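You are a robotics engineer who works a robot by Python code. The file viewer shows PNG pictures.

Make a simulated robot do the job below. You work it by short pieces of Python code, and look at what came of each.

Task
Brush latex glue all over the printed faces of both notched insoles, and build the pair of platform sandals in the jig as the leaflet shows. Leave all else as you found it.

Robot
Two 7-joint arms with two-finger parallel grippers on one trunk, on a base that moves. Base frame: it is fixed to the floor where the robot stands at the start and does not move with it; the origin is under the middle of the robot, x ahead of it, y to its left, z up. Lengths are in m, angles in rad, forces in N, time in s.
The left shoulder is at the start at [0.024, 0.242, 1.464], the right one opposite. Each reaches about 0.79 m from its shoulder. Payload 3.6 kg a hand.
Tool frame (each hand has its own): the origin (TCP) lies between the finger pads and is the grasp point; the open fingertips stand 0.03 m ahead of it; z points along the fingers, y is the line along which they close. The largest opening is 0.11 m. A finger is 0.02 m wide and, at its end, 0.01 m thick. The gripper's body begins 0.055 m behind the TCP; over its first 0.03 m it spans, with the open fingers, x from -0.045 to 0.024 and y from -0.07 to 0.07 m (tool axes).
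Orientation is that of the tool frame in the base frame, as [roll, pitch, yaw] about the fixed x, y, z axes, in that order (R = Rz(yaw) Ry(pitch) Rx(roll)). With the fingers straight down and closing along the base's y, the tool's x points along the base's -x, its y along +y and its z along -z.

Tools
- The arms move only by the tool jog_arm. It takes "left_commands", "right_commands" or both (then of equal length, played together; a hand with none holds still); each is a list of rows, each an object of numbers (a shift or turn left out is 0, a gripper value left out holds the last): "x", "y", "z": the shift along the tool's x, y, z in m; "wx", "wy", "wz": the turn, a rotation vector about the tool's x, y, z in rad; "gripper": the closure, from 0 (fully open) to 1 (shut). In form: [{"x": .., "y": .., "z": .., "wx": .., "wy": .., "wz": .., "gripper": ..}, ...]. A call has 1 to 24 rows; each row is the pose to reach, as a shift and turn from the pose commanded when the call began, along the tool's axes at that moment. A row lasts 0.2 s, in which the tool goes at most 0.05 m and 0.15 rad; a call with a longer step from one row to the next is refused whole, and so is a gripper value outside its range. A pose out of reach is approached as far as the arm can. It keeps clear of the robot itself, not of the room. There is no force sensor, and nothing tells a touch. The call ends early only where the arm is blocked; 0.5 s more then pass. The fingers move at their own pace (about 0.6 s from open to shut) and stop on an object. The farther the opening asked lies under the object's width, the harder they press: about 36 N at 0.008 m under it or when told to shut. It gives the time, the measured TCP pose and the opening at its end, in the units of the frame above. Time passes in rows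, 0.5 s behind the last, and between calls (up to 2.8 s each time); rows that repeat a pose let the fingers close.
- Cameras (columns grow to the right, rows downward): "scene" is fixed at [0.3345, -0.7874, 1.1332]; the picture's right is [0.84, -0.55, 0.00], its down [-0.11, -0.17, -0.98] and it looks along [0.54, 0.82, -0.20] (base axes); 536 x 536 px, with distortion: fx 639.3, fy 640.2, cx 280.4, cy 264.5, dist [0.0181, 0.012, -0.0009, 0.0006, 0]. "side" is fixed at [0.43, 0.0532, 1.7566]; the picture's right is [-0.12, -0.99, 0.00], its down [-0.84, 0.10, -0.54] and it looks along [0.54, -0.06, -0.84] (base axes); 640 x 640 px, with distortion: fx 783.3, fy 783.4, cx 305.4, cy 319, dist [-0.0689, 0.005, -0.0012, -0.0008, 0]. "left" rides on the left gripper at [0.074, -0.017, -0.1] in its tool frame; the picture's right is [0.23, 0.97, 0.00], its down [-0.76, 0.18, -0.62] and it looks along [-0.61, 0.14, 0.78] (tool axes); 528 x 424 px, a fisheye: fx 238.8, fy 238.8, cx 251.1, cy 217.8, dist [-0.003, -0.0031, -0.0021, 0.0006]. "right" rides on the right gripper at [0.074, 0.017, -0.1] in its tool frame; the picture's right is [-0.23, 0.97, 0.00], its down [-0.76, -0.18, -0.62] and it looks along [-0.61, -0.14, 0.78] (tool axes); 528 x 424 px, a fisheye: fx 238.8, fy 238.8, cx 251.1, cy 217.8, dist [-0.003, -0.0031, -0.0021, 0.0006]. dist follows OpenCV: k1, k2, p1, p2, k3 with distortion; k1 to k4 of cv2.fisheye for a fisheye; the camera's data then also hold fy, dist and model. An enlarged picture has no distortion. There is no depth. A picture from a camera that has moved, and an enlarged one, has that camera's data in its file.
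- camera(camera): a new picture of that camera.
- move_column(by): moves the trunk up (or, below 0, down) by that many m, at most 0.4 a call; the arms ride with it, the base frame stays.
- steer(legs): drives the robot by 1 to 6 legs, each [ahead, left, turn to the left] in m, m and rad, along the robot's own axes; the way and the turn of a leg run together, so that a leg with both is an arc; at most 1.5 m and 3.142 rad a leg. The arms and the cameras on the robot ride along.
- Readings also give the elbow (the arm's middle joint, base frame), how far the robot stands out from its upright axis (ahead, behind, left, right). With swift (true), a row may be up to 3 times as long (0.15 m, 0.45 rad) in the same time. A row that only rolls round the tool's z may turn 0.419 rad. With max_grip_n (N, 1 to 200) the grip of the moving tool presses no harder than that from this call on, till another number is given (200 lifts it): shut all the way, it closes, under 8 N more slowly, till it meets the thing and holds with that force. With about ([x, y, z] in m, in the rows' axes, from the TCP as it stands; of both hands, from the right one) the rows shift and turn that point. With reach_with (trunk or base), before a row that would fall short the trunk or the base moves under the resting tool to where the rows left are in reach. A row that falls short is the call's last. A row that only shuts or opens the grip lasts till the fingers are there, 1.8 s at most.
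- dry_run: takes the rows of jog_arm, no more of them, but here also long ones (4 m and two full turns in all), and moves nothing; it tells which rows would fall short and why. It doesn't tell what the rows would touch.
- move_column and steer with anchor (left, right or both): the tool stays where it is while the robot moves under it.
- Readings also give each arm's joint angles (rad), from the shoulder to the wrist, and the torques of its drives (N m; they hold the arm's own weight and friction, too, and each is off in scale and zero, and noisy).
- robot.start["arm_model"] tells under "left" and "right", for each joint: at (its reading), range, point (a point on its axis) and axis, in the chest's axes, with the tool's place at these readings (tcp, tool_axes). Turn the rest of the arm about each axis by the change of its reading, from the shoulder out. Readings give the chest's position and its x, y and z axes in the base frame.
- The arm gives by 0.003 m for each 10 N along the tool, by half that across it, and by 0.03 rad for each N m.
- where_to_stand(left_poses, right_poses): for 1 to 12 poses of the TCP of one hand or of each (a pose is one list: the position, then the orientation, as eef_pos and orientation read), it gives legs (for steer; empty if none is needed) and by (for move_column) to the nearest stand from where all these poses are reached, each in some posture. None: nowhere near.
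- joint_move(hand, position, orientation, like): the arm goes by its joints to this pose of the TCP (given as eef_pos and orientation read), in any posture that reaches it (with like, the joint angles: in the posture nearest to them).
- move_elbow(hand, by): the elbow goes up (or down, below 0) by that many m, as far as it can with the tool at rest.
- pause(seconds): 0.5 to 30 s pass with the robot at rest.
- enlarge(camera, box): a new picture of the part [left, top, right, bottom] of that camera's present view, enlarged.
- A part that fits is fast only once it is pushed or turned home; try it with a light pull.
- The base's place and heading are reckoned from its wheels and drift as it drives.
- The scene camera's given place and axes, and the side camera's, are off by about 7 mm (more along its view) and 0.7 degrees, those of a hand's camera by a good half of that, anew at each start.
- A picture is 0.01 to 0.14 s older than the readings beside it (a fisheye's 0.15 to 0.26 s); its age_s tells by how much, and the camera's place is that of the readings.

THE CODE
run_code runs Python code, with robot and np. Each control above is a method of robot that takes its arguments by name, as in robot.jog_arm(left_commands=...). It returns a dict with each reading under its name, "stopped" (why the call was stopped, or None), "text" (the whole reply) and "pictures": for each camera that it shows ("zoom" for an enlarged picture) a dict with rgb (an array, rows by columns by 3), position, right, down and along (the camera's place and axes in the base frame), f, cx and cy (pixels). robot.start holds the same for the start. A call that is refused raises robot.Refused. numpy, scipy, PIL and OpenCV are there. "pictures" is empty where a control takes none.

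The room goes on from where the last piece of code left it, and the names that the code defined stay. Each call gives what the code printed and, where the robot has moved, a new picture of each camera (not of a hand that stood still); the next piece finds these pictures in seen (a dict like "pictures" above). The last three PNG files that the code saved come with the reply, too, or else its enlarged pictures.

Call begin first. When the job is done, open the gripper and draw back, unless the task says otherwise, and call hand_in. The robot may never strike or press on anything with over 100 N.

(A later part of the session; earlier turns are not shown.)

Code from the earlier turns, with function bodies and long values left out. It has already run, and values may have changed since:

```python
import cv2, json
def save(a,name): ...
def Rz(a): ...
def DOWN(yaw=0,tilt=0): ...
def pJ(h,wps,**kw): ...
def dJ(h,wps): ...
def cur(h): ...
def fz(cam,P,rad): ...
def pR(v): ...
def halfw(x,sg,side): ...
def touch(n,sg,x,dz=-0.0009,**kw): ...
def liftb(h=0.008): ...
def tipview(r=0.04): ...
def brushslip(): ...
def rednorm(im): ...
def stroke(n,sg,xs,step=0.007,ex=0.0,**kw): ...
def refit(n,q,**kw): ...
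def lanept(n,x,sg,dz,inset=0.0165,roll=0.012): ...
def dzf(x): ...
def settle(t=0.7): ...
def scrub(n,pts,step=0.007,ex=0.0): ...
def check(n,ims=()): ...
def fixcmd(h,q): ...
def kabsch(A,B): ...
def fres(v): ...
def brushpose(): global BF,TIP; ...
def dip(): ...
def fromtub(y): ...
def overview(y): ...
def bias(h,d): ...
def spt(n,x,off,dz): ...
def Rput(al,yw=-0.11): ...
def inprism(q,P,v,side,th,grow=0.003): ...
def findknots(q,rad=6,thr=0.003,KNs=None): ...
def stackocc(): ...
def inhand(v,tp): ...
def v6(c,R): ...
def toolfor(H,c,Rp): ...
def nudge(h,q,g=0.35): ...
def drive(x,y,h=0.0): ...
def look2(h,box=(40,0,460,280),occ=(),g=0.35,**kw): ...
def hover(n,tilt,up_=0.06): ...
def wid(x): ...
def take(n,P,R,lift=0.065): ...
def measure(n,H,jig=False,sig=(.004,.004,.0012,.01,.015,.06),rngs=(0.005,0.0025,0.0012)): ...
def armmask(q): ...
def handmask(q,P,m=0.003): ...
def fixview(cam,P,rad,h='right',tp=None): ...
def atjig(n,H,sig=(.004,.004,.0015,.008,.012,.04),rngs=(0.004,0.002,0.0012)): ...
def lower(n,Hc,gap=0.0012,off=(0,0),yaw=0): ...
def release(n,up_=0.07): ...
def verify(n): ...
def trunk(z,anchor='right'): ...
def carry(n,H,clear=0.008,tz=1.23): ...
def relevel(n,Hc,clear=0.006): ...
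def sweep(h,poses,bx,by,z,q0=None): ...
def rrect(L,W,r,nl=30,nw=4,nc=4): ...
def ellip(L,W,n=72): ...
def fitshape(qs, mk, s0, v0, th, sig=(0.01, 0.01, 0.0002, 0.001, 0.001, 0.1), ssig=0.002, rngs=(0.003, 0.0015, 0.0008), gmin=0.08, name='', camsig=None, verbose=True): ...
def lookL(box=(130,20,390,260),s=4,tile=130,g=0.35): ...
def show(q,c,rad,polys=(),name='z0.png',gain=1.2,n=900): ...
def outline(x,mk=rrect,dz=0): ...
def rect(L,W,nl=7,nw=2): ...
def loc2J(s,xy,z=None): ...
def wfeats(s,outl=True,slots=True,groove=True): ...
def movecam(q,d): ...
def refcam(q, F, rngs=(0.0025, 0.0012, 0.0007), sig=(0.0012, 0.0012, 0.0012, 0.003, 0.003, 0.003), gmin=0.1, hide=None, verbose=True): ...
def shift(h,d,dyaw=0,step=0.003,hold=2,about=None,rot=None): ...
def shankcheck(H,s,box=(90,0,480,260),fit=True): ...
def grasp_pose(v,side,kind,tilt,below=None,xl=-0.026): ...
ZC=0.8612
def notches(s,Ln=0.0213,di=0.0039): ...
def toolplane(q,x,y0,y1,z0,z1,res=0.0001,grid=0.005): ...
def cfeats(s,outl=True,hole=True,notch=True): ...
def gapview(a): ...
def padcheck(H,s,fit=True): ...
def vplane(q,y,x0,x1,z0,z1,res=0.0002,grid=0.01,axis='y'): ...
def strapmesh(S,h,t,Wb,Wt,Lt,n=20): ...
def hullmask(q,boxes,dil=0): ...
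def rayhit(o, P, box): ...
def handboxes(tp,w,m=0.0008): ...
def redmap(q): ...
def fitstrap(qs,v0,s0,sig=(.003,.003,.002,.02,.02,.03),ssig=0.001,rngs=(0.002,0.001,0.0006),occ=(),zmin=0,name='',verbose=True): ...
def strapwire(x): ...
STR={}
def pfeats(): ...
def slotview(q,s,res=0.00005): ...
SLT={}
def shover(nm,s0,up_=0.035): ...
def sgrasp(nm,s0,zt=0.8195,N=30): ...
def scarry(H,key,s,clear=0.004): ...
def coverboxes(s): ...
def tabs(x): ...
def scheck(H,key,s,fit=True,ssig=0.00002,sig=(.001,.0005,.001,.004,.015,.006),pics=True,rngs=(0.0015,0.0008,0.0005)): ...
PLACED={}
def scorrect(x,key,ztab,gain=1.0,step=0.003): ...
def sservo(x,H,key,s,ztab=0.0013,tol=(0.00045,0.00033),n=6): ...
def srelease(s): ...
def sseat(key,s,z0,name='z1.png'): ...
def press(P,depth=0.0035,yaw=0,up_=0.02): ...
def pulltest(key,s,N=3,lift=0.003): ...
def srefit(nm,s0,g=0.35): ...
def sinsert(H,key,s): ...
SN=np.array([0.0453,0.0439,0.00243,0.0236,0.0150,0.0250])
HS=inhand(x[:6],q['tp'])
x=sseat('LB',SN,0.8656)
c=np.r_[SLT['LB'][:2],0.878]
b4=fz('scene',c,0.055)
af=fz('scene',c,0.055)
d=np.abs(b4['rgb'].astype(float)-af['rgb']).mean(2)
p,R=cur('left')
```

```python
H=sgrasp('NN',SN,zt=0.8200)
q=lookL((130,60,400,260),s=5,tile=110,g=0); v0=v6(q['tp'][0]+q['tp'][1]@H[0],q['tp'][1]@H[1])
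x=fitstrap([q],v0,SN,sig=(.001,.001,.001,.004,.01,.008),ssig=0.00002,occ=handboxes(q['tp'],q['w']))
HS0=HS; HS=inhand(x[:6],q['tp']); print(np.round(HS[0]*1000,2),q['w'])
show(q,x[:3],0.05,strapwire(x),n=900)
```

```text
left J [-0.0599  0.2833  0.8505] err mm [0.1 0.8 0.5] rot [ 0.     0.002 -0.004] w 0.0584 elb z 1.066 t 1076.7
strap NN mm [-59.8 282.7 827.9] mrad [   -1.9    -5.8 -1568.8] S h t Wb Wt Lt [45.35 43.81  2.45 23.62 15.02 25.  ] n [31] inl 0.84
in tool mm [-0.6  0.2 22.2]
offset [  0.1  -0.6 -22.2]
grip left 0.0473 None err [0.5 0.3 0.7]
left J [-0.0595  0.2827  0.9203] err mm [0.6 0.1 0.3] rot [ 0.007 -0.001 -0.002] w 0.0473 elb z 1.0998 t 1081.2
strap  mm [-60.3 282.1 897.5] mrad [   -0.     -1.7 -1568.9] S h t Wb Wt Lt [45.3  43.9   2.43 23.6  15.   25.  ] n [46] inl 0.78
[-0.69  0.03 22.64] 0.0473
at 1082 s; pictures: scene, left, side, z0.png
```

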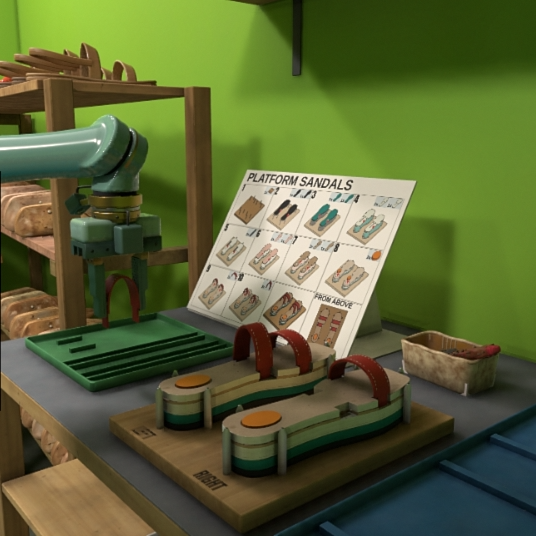

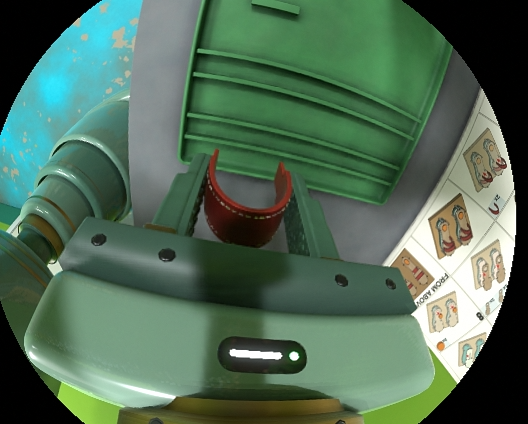

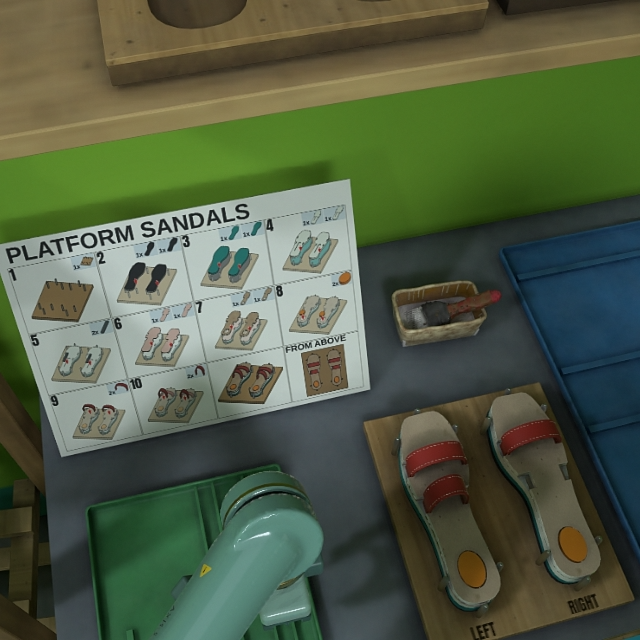

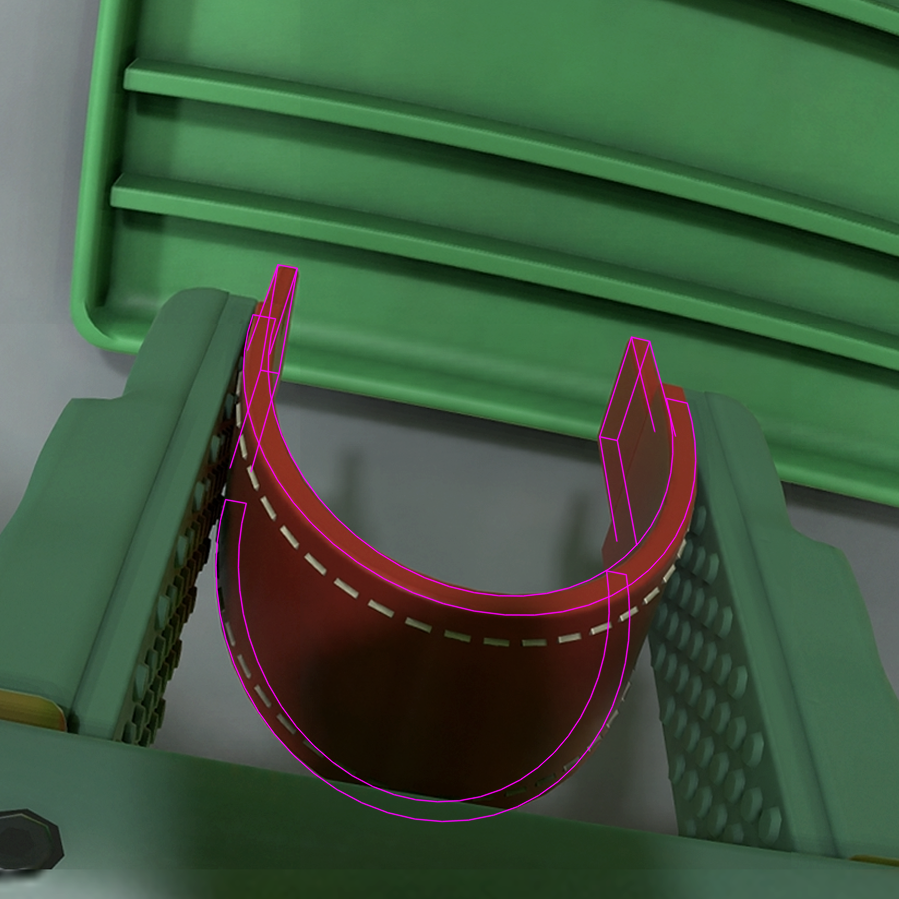

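```python
def scarry(H,key,s,clear=0.004,zt=0.99):
    p,R=cur('left'); T=SLT[key]; P1,R1=toolfor(H,np.r_[T[:2],ZC+clear+s[5]],Rz(T[5]))
    w=[((p[0],p[1],zt),R,None,0.02),((0.0,0.2,zt),DOWN(-0.7,0),None,0.035),((P1[0],P1[1],zt),R1,None,0.03),((P1[0],P1[1],zt-0.002),R1,None,0.002),(P1+[0,0,0.012],R1,None,0.02),(P1,R1,None,0.006)]
    t=dJ('left',w+[(P1-[0,0,0.022],R1)]); assert 'every' in t,t
    r=pJ('left',w,hold=2); assert r['ok']; print(r['left_joint angles'])
scarry(HS,'RB',SN)
x,q=scheck(HS,'RB',SN,sig=(.001,.0005,.001,.004,.006,.006)); H1=inhand(x[:6],q['tp']); print(np.round(H1[0]*1000,2))
```

```text
left J [ 0.0018 -0.0667  0.9115] err mm [-1.  -0.5 -1.3] rot [ 0.002  0.    -0.005] w 0.0473 elb z 1.1179 t 1088.3
[1.304, 0.002, -1.436, 1.246, 1.791, -1.913, 1.824]
refcam [ 0.8 -0.1  1.1  4.  -6.4 -2.9] n 310 inl 0.8 sd [0.1  0.04 0.11 0.64 1.2  0.35]
strap RB mm [  3.4 -66.6 891.6] mrad [ 2.3 -9.6 -9.5] S h t Wb Wt Lt [45.3  43.9   2.42 23.6  15.   25.  ] n [43, 59] inl 0.76
 tabs off slots mm [[0.4, -0.4, 16.27], [0.11, -0.39, 16.16]] rpy mrad [ 2.3 -9.6 -6.4] tips over cover 22.7
[-0.6   0.11 22.32]
at 1089 s; pictures: scene, left, side, z0.png, z1.png
```

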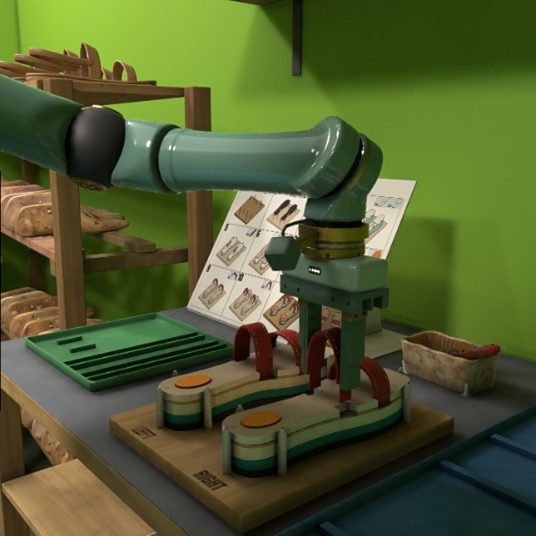

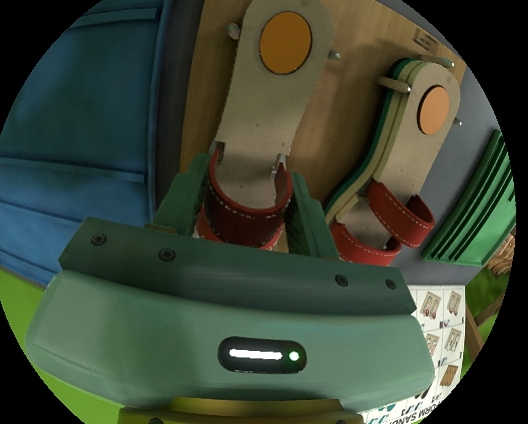

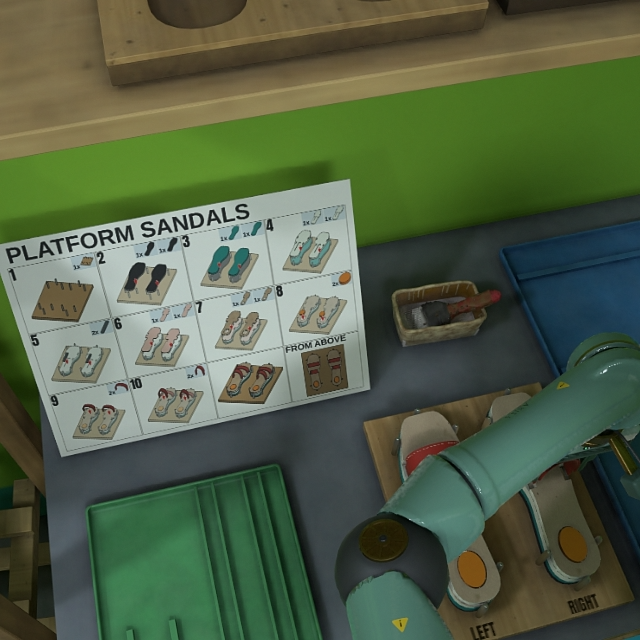

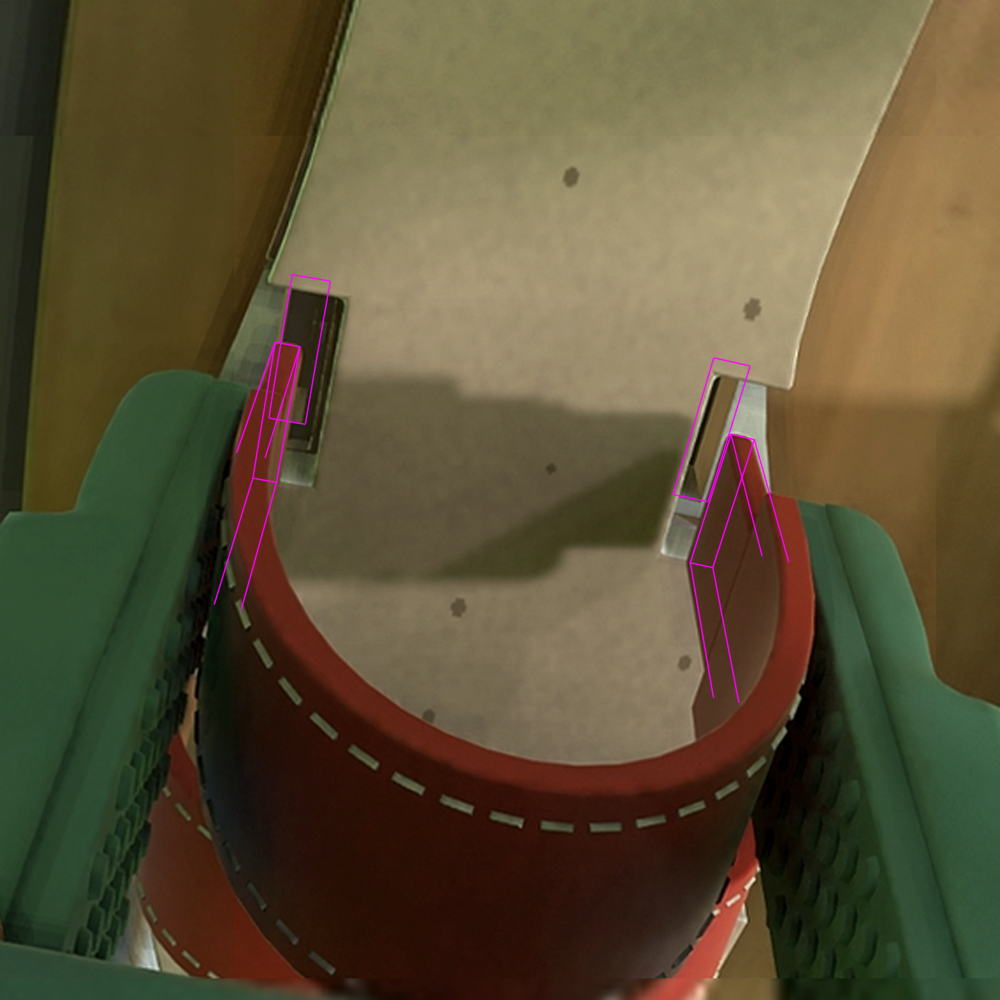

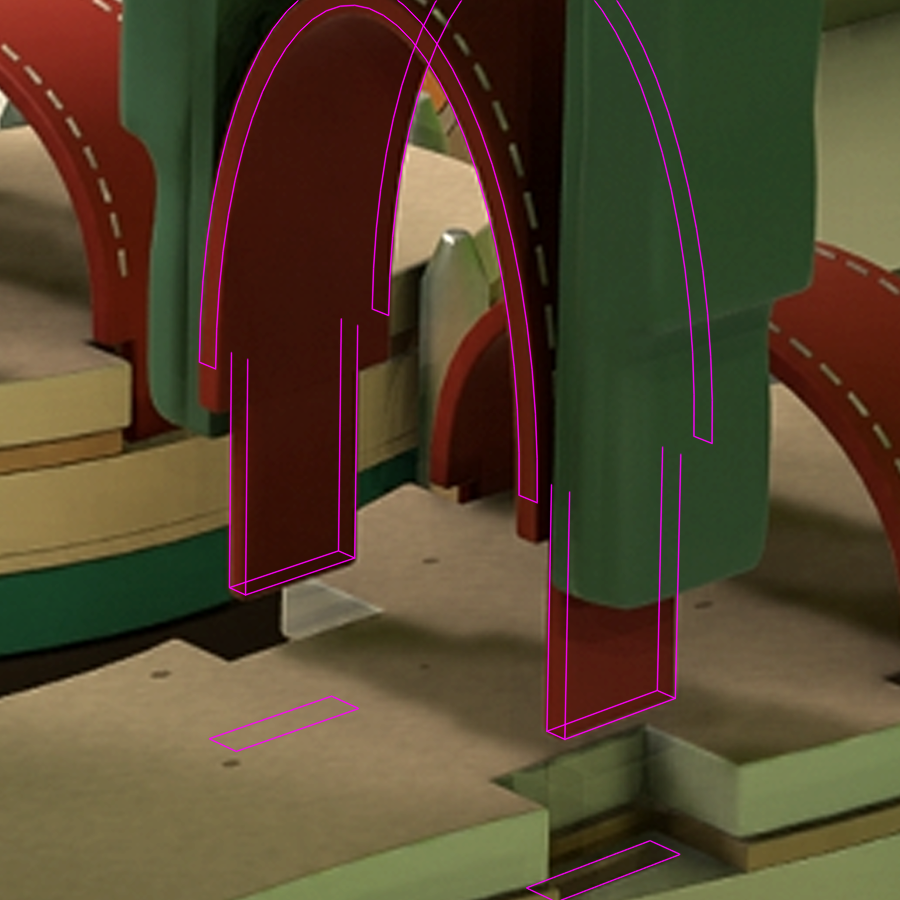

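```python
HS=H1
scorrect(x,'RB',0.0025,gain=0.7); x,q=scheck(HS,'RB',SN,fit=False); x=sservo(x,HS,'RB',SN)
```

```text
move mm [ -0.18   0.28 -13.71] rot [0.  6.7 4.5]
left J [ 0.0031 -0.067   0.8997] err mm [ 0.1 -1.1  0.6] rot [ 0.002 -0.009  0.   ] w 0.0473 elb z 1.1093 t 1090.6
refcam [ 0.2 -0.2  1.4  2.1 -6.1 -4.1] n 269 inl 0.75 sd [0.09 0.04 0.12 0.66 1.15 0.41]
 tabs off slots mm [[0.24, -0.73, 3.03], [0.31, -0.73, 2.99]] rpy mrad [  0.9 -10.    1.4] tips over cover 9.5
move mm [-0.19  0.51 -1.71] rot [0. 7. 0.]
left J [ 0.0031 -0.0643  0.8975] err mm [-0.   1.   0.1] rot [ 0.003 -0.004  0.   ] w 0.0473 elb z 1.1049 t 1092.1
refcam [ 0.1 -0.7  1.1 -0.5 -5.2 -5.8] n 255 inl 0.71 sd [0.1  0.04 0.13 0.77 1.22 0.48]
 tabs off slots mm [[-0.54, 0.02, 1.34], [-0.57, 0.02, 1.4]] rpy mrad [-1.3  3.2 -0.7] tips over cover 7.9
move mm [ 0.39 -0.01 -0.07] rot [ 0.  -2.2  0. ]
left J [ 0.0031 -0.0643  0.8976] err mm [-0.3  1.1  0.2] rot [ 0.003 -0.001  0.   ] w 0.0473 elb z 1.1049 t 1093.6
refcam [ 0.1 -0.7  1.1 -0.8 -4.7 -5.8] n 252 inl 0.71 sd [0.1  0.04 0.13 0.77 1.21 0.48]
 tabs off slots mm [[-0.56, -0.02, 1.33], [-0.6, -0.02, 1.4]] rpy mrad [-1.5  3.7 -0.7] tips over cover 7.9
move mm [ 0.41  0.01 -0.06] rot [ 0.  -2.6  0. ]
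left J [ 0.0034 -0.0647  0.8971] err mm [-0.2  0.7 -0.2] rot [0.003 0.001 0.   ] w 0.0473 elb z 1.1049 t 1095.1
refcam [-0.1 -0.7  1.2 -0.1 -7.3 -6. ] n 256 inl 0.75 sd [0.1  0.04 0.13 0.76 1.19 0.48]
 tabs off slots mm [[-0.22, -0.26, 1.06], [-0.26, -0.26, 1.1]] rpy mrad [-0.9  0.8 -1. ] tips over cover 7.6
at 1096 s; pictures: scene, left, side, z0.png, z1.png
```

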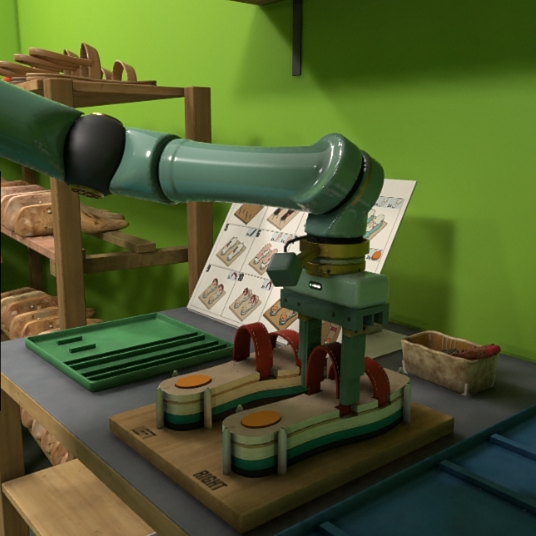

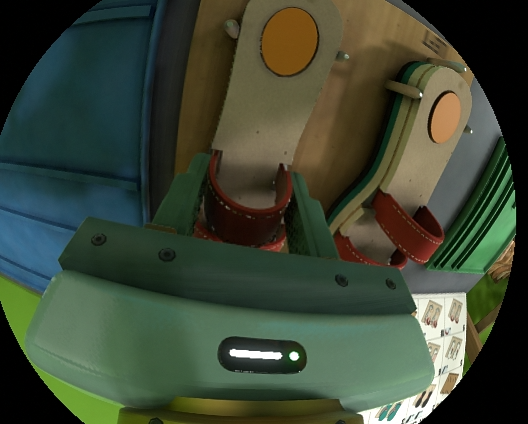

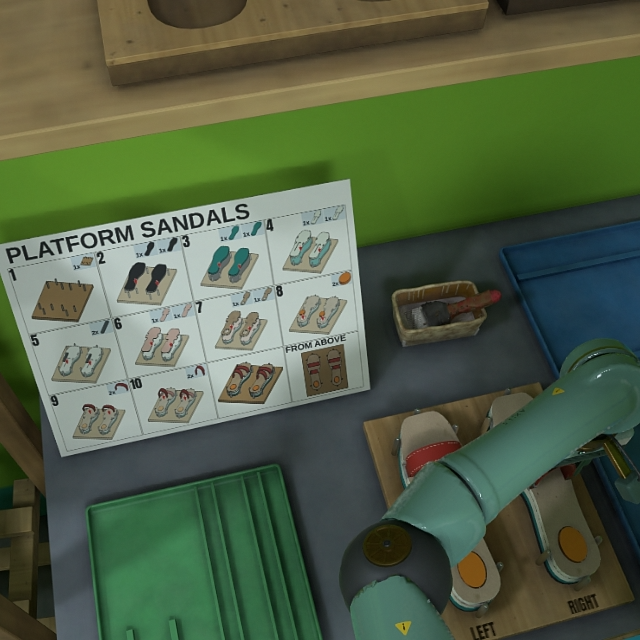

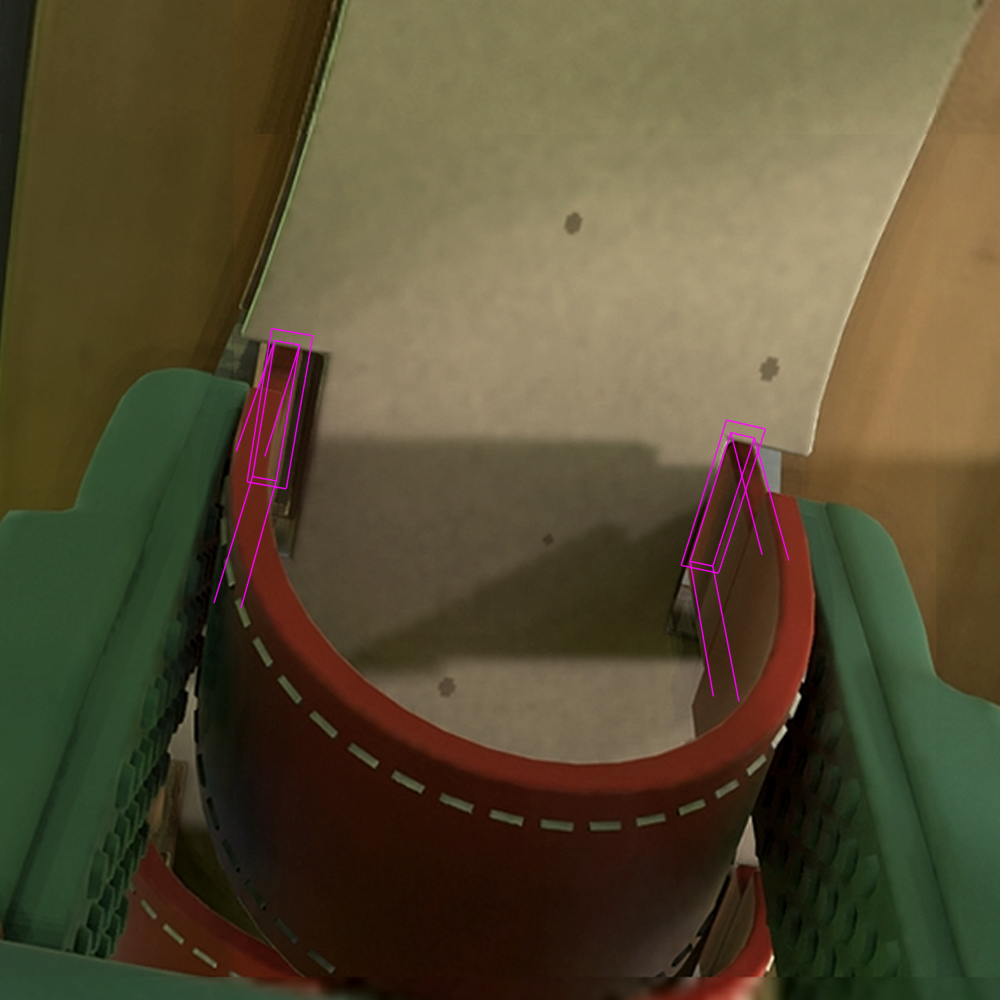

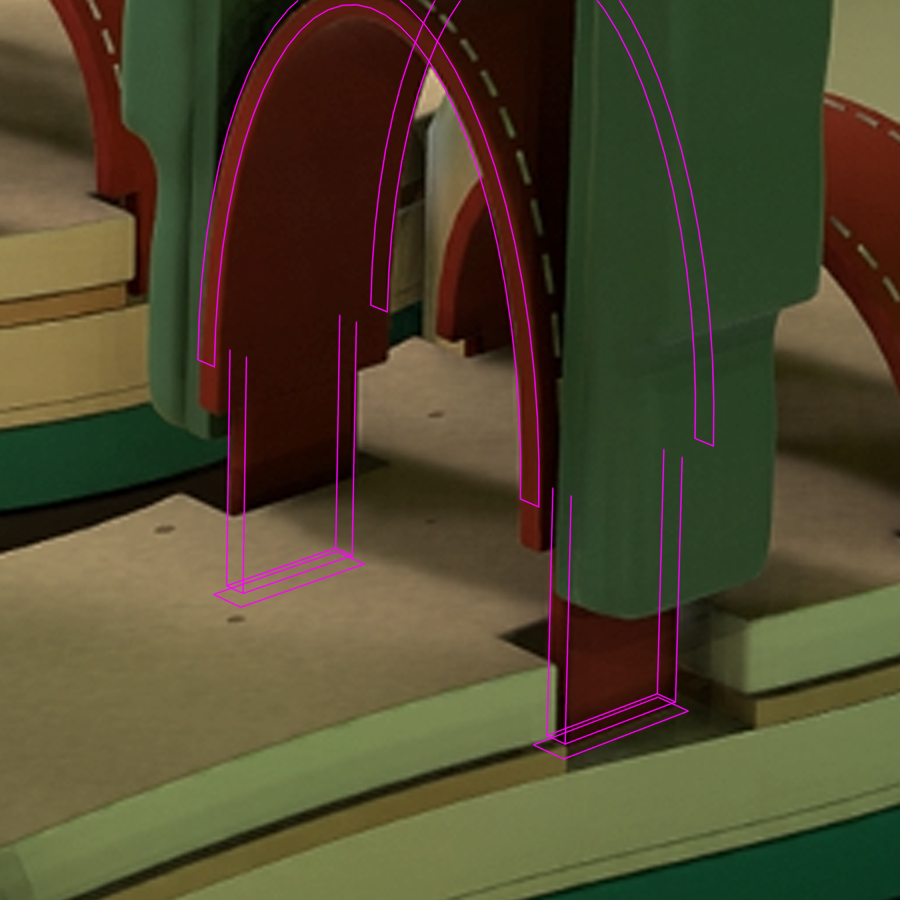

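```python
x,ok=sinsert(HS,'RB',SN); print(ok)
```

```text
left J [ 0.0031 -0.065   0.8948] err mm [-0.6  0.3  1. ] rot [-0.001  0.007 -0.004] w 0.0473 elb z 1.1078 t 1097.0
[-0.22  0.79 -0.34 -1.14 -0.6  -0.25  0.04]
refcam [ 0.3 -0.7  1.3 -0.6 -4.7 -5.1] n 250 inl 0.7 sd [0.1  0.04 0.13 0.76 1.25 0.47]
 tabs off slots mm [[0.24, -0.18, -1.63], [0.15, -0.18, -1.41]] rpy mrad [-4.8  6.8 -2. ] tips over cover 5.0
left J [ 0.0029 -0.0657  0.8908] err mm [-0.8 -0.3  0.8] rot [ 0.001  0.002 -0.001] w 0.0473 elb z 1.1051 t 1099.1
[-0.58  0.8  -0.38 -0.29  0.   -0.18  0.02]
refcam [ 0.  -0.3  1.4 -1.6 -4.7 -7.5] n 242 inl 0.69 sd [0.09 0.04 0.13 0.73 1.29 0.46]
 tabs off slots mm [[-0.35, -0.36, -6.14], [-0.5, -0.36, -5.94]] rpy mrad [-4.3  4.1 -3.3] tips over cover 0.5
True
at 1100 s; pictures: scene, left, side, z0.png, z1.png
```

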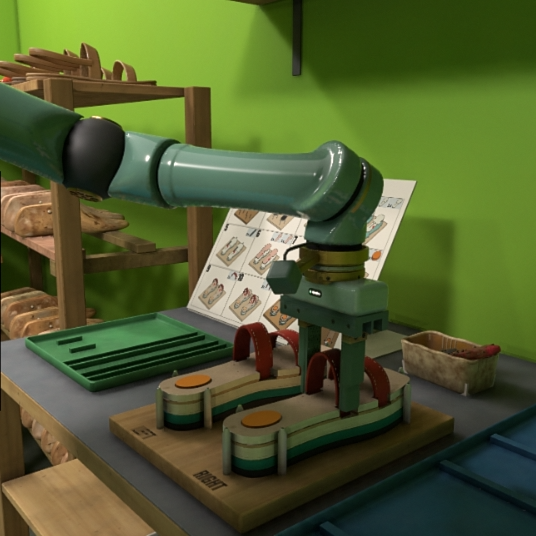

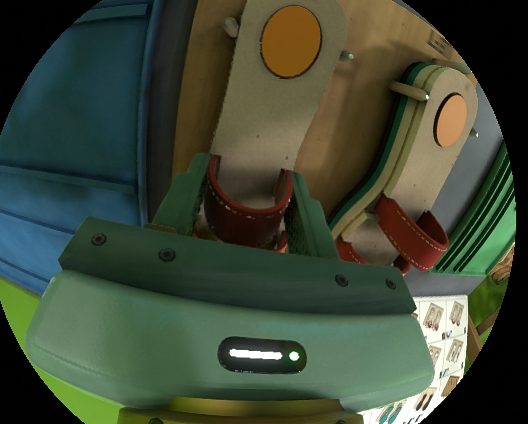

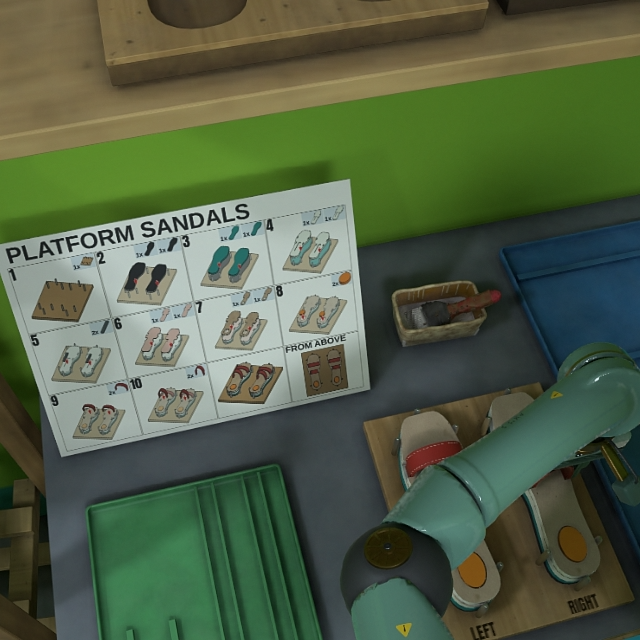

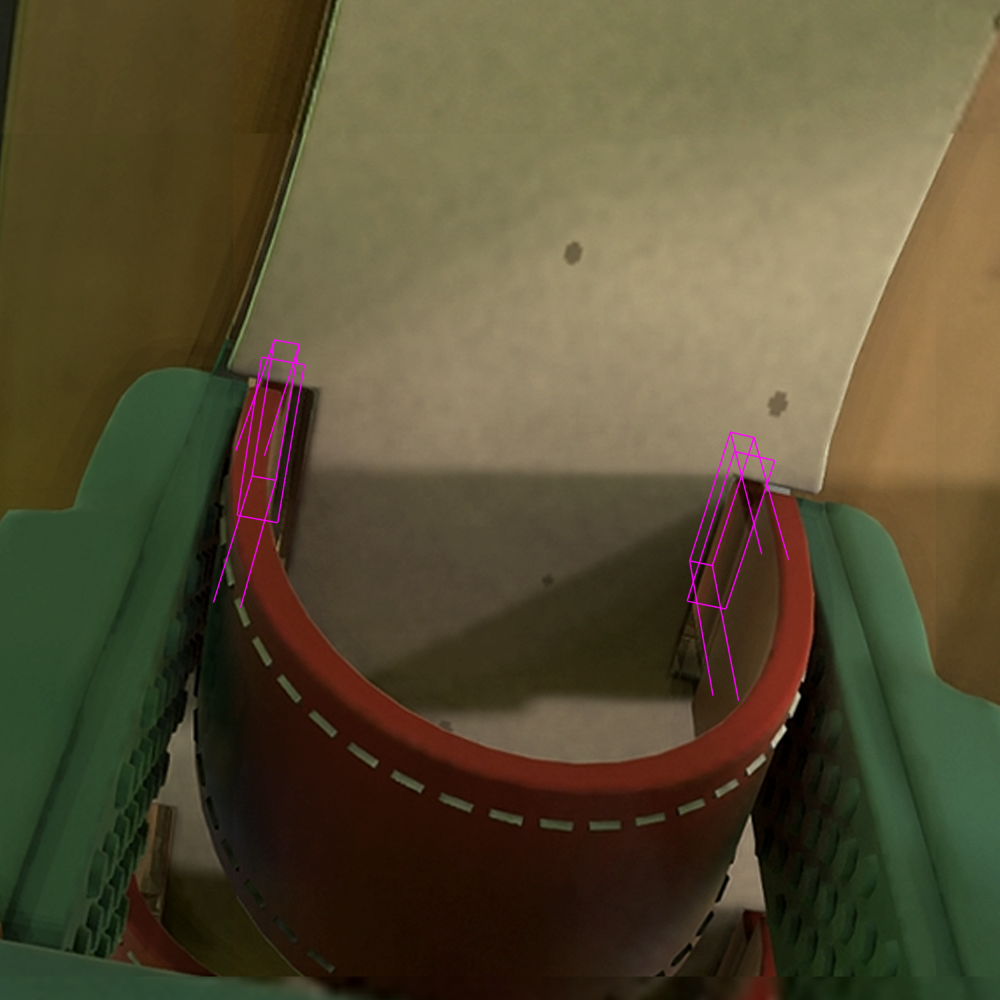

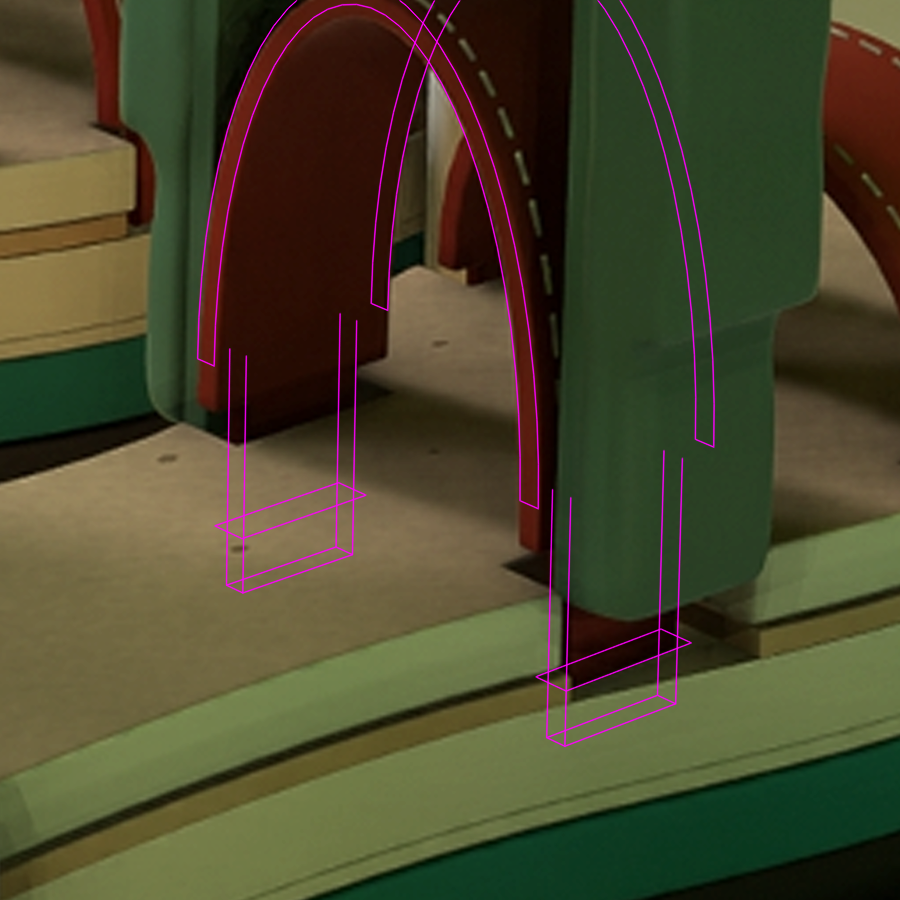

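```python
shift('left',[0,0,0.0008],step=0.001)
srelease(SN); p,R=cur('left'); pJ('left',[((p[0],p[1],0.962),R,None,0.01)],hold=1)
x=sseat('RB',SN,0.8656); print('crown',x[2]+x[7]+x[8]/2)
```

```text
left J [ 0.0033 -0.0659  0.8912] err mm [-0.4 -0.5  0.4] rot [ 0.002  0.002 -0.001] w 0.0473 elb z 1.1073 t 1100.3
grip left 0.0542 None err [-1.   1.2  0.5]
left J [ 0.0035 -0.0643  0.9465] err mm [-0.2  1.1  0.7] rot [-0.001 -0.003 -0.002] w 0.0674 elb z 1.1382 t 1102.7
left J [ 0.0021 -0.0647  0.962 ] err mm [-1.5  0.7  0. ] rot [-0.002 -0.002 -0.002] w 0.0674 elb z 1.1478 t 1103.6
refcam [ 0.2 -0.7  0.5  1.  -1.3 -6.3] n 341 inl 0.81 sd [0.17 0.11 0.09 1.   1.09 0.38]
strap RB mm [  3.8 -66.1 866.4] mrad [ 11.6 -11.2   2.6] S h t Wb Wt Lt [45.3  43.9   2.42 23.59 15.   25.  ] n [47, 49] inl 0.81
 tab depth mm [8.8 9.3]
crown 0.9114659683592256
at 1104 s; pictures: scene, left, side, z0.png, z1.png
```

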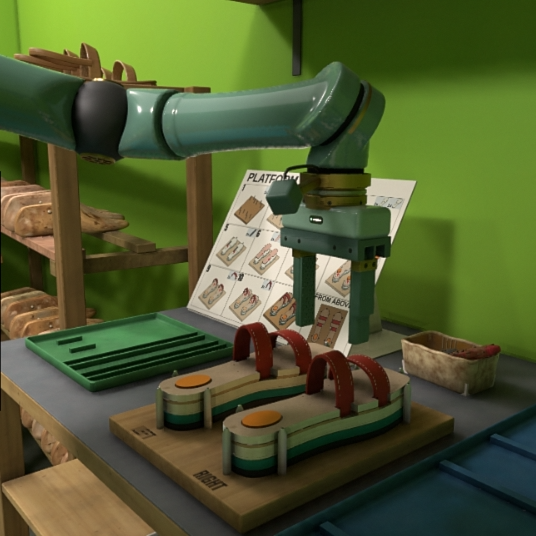

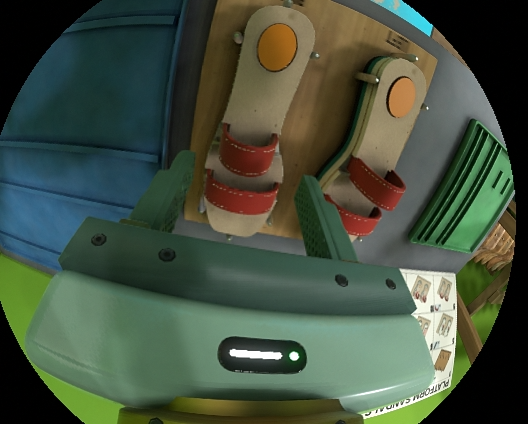

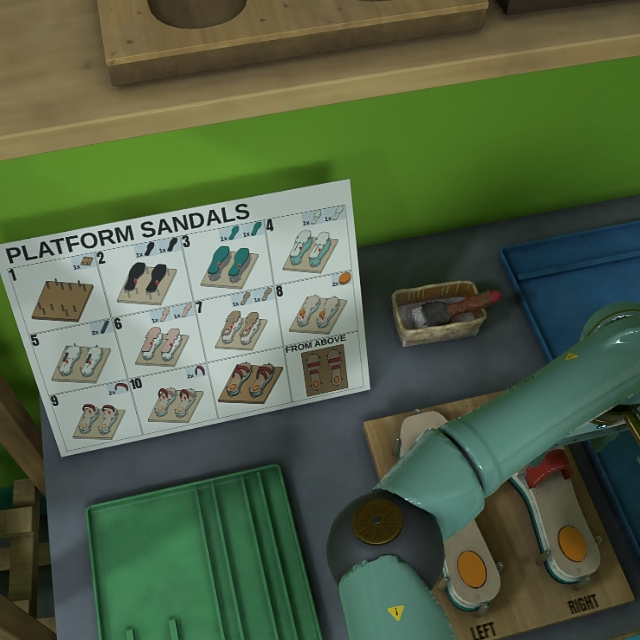

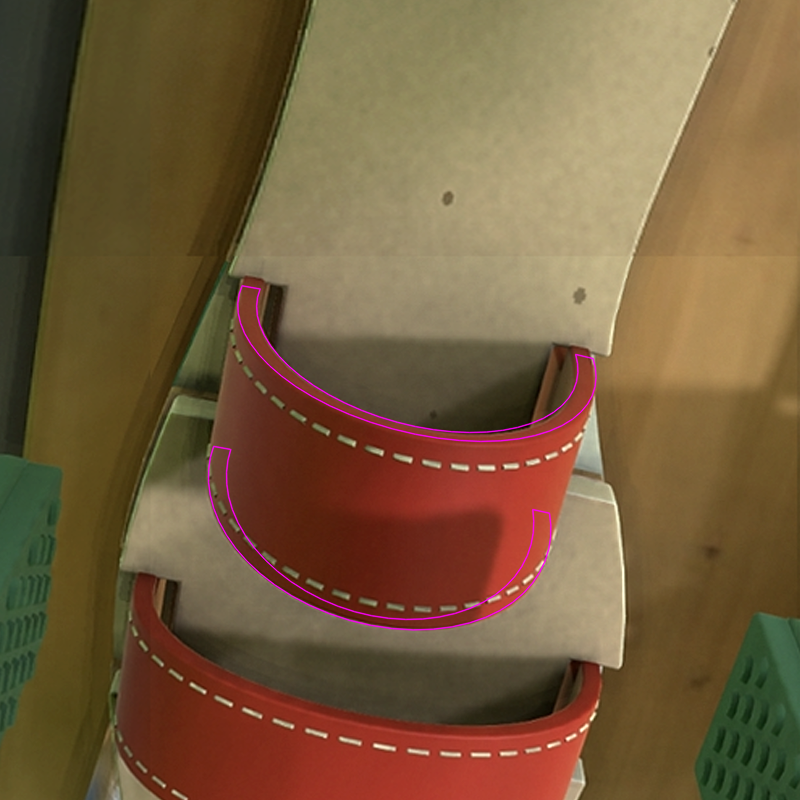

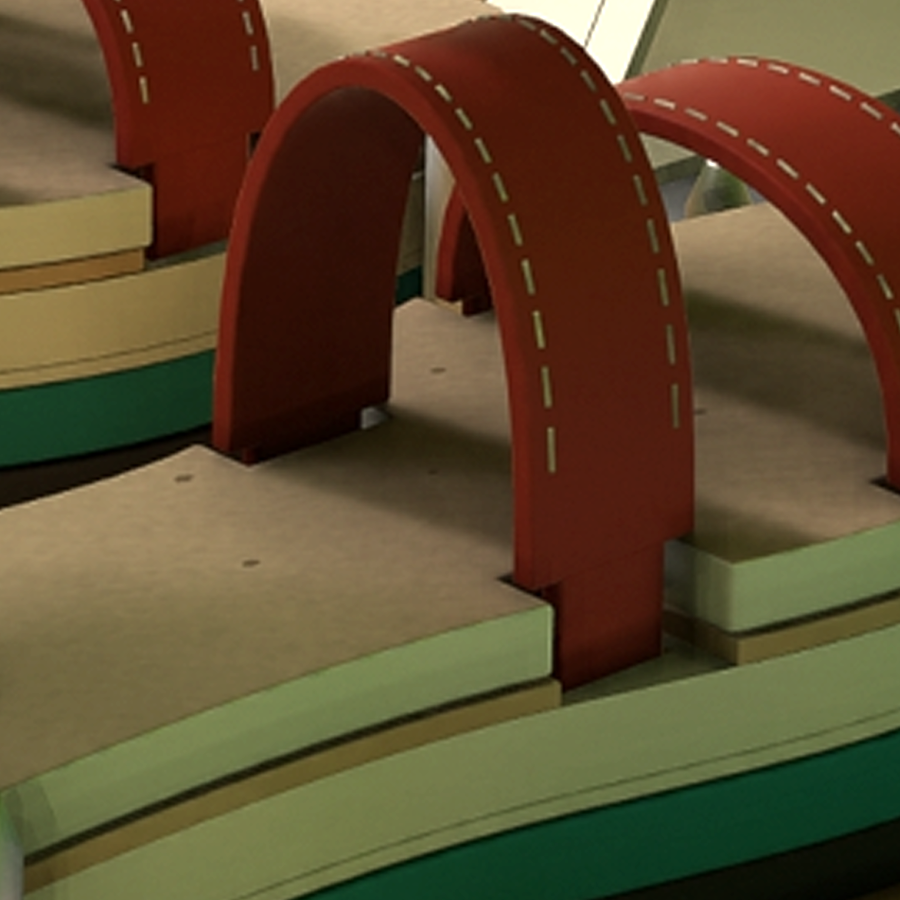

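```python
c=np.r_[SLT['RB'][:2],0.878]
b4=fz('scene',c,0.055)
press([SLT['RB'][0]+0.0008,SLT['RB'][1],0.9105])
af=fz('scene',c,0.055)
d=np.abs(b4['rgb'].astype(float)-af['rgb']).mean(2); save(np.hstack([b4['rgb'],af['rgb'],np.dstack([np.clip(d*4,0,255)]*3)]),'z0.png')
PLACED['RB']=np.r_[SLT['RB'][:2],0.8658,0,0,SLT['RB'][5],SN]
```

```text
left J [ 0.0046 -0.0658  0.9445] err mm [ 0.4  0.3 -0.3] rot [ 0.005 -0.    -0.005] w 0.0044 elb z 1.1321 t 1106.0
left J [ 0.0044 -0.067   0.9429] err mm [ 0.2 -0.9  5.6] rot [ 0.005 -0.001 -0.005] w 0.0044 elb z 1.1309 t 1107.6
 force N [ 0.8 -0.7 -9.9]
left J [ 0.0021 -0.0668  0.9613] err mm [-2.1 -0.7  0.5] rot [ 0.005 -0.001 -0.003] w 0.0044 elb z 1.1453 t 1109.0
at 1109 s; pictures: scene, left, side, z0.png
```

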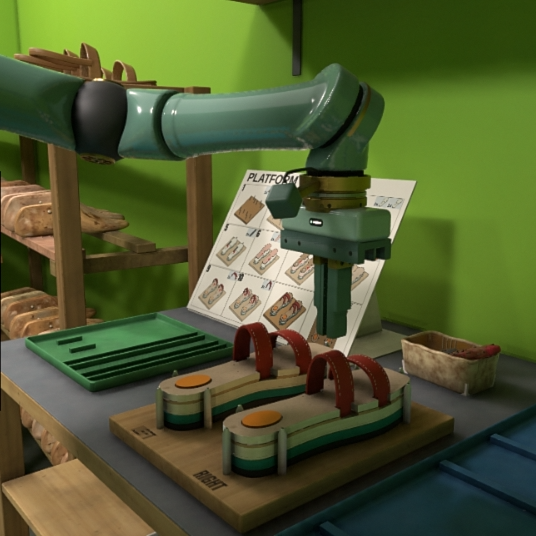

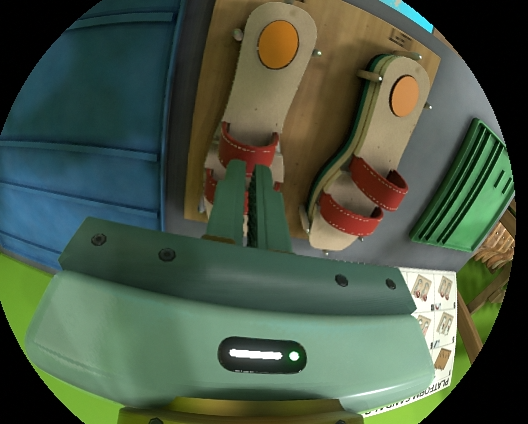

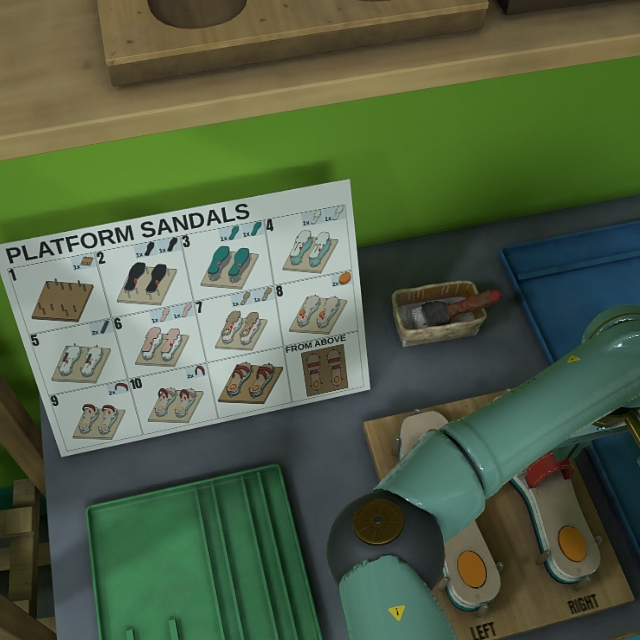

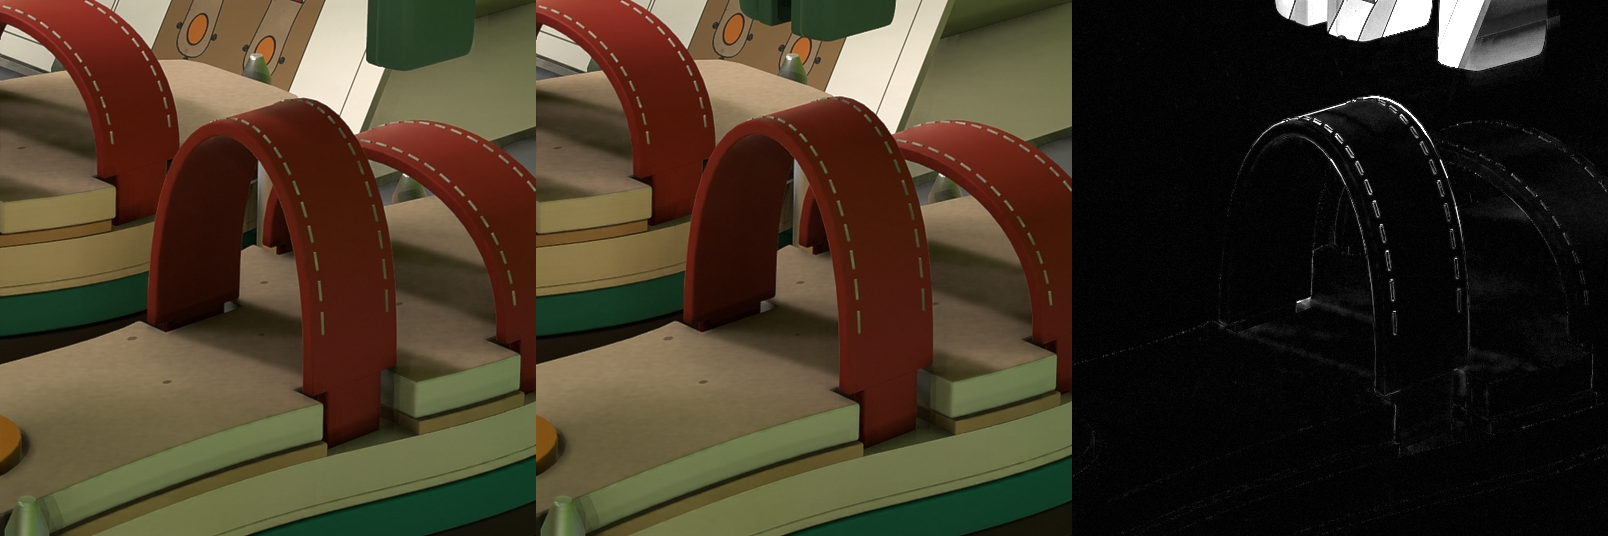

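```python
p,R=cur('left'); pJ('left',[((p[0],p[1],1.0),R,None,0.02),((-0.06,0.2,1.0),R,None,0.035)],hold=1)
a=fz('scene',np.array([-0.02,-0.066,0.855]),0.12); b=fz('scene',np.array([-0.02,0.066,0.855]),0.12)
save(np.hstack([cv2.resize(a['rgb'],(900,900),interpolation=cv2.INTER_CUBIC),cv2.resize(b['rgb'],(900,900),interpolation=cv2.INTER_CUBIC)]).astype(float)*1.3 if False else np.clip(np.hstack([cv2.resize(a['rgb'],(900,900),interpolation=cv2.INTER_CUBIC),cv2.resize(b['rgb'],(900,900),interpolation=cv2.INTER_CUBIC)]).astype(float)*1.3,0,255),'z0.png')
z=robot.enlarge(camera='side',box=[370,375,630,635])['pictures']['zoom']; save(cv2.resize(z['rgb'],(1000,1000),interpolation=cv2.INTER_CUBIC),'z1.png')
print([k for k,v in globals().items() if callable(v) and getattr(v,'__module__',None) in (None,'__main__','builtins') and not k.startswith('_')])
```

```text
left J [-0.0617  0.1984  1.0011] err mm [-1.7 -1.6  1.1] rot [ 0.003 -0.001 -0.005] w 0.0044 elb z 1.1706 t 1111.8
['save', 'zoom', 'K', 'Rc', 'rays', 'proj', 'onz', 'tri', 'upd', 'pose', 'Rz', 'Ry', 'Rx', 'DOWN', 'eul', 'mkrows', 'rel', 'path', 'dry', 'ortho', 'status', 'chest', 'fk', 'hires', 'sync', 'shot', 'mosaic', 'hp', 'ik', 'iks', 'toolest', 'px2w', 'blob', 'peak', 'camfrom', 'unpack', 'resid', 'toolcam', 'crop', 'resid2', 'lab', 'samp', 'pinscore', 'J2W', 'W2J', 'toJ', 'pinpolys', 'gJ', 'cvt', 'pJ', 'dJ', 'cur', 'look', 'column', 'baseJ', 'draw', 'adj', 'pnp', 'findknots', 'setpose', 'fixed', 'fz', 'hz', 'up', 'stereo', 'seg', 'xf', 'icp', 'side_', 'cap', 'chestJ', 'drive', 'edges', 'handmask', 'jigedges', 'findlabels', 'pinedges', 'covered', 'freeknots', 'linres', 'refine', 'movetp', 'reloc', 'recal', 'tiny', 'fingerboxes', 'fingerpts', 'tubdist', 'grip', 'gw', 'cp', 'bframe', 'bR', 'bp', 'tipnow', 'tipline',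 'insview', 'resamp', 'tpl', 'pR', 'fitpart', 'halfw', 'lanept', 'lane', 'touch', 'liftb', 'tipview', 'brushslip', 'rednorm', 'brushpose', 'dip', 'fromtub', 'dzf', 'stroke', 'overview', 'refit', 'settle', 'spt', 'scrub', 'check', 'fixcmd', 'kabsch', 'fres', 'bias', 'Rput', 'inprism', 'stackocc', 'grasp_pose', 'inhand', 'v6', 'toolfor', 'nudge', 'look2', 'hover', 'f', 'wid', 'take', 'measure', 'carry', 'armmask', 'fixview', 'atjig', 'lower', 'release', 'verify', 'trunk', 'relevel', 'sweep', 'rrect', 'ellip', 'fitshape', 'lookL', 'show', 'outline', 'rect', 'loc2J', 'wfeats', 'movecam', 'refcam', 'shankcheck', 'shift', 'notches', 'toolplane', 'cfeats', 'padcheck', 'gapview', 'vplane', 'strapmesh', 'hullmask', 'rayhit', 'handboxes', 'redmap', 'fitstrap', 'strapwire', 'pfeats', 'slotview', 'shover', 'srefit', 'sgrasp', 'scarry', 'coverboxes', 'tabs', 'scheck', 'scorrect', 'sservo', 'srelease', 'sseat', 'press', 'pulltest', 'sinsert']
at 1112 s; pictures: scene, left, side, z0.png, z1.png
```

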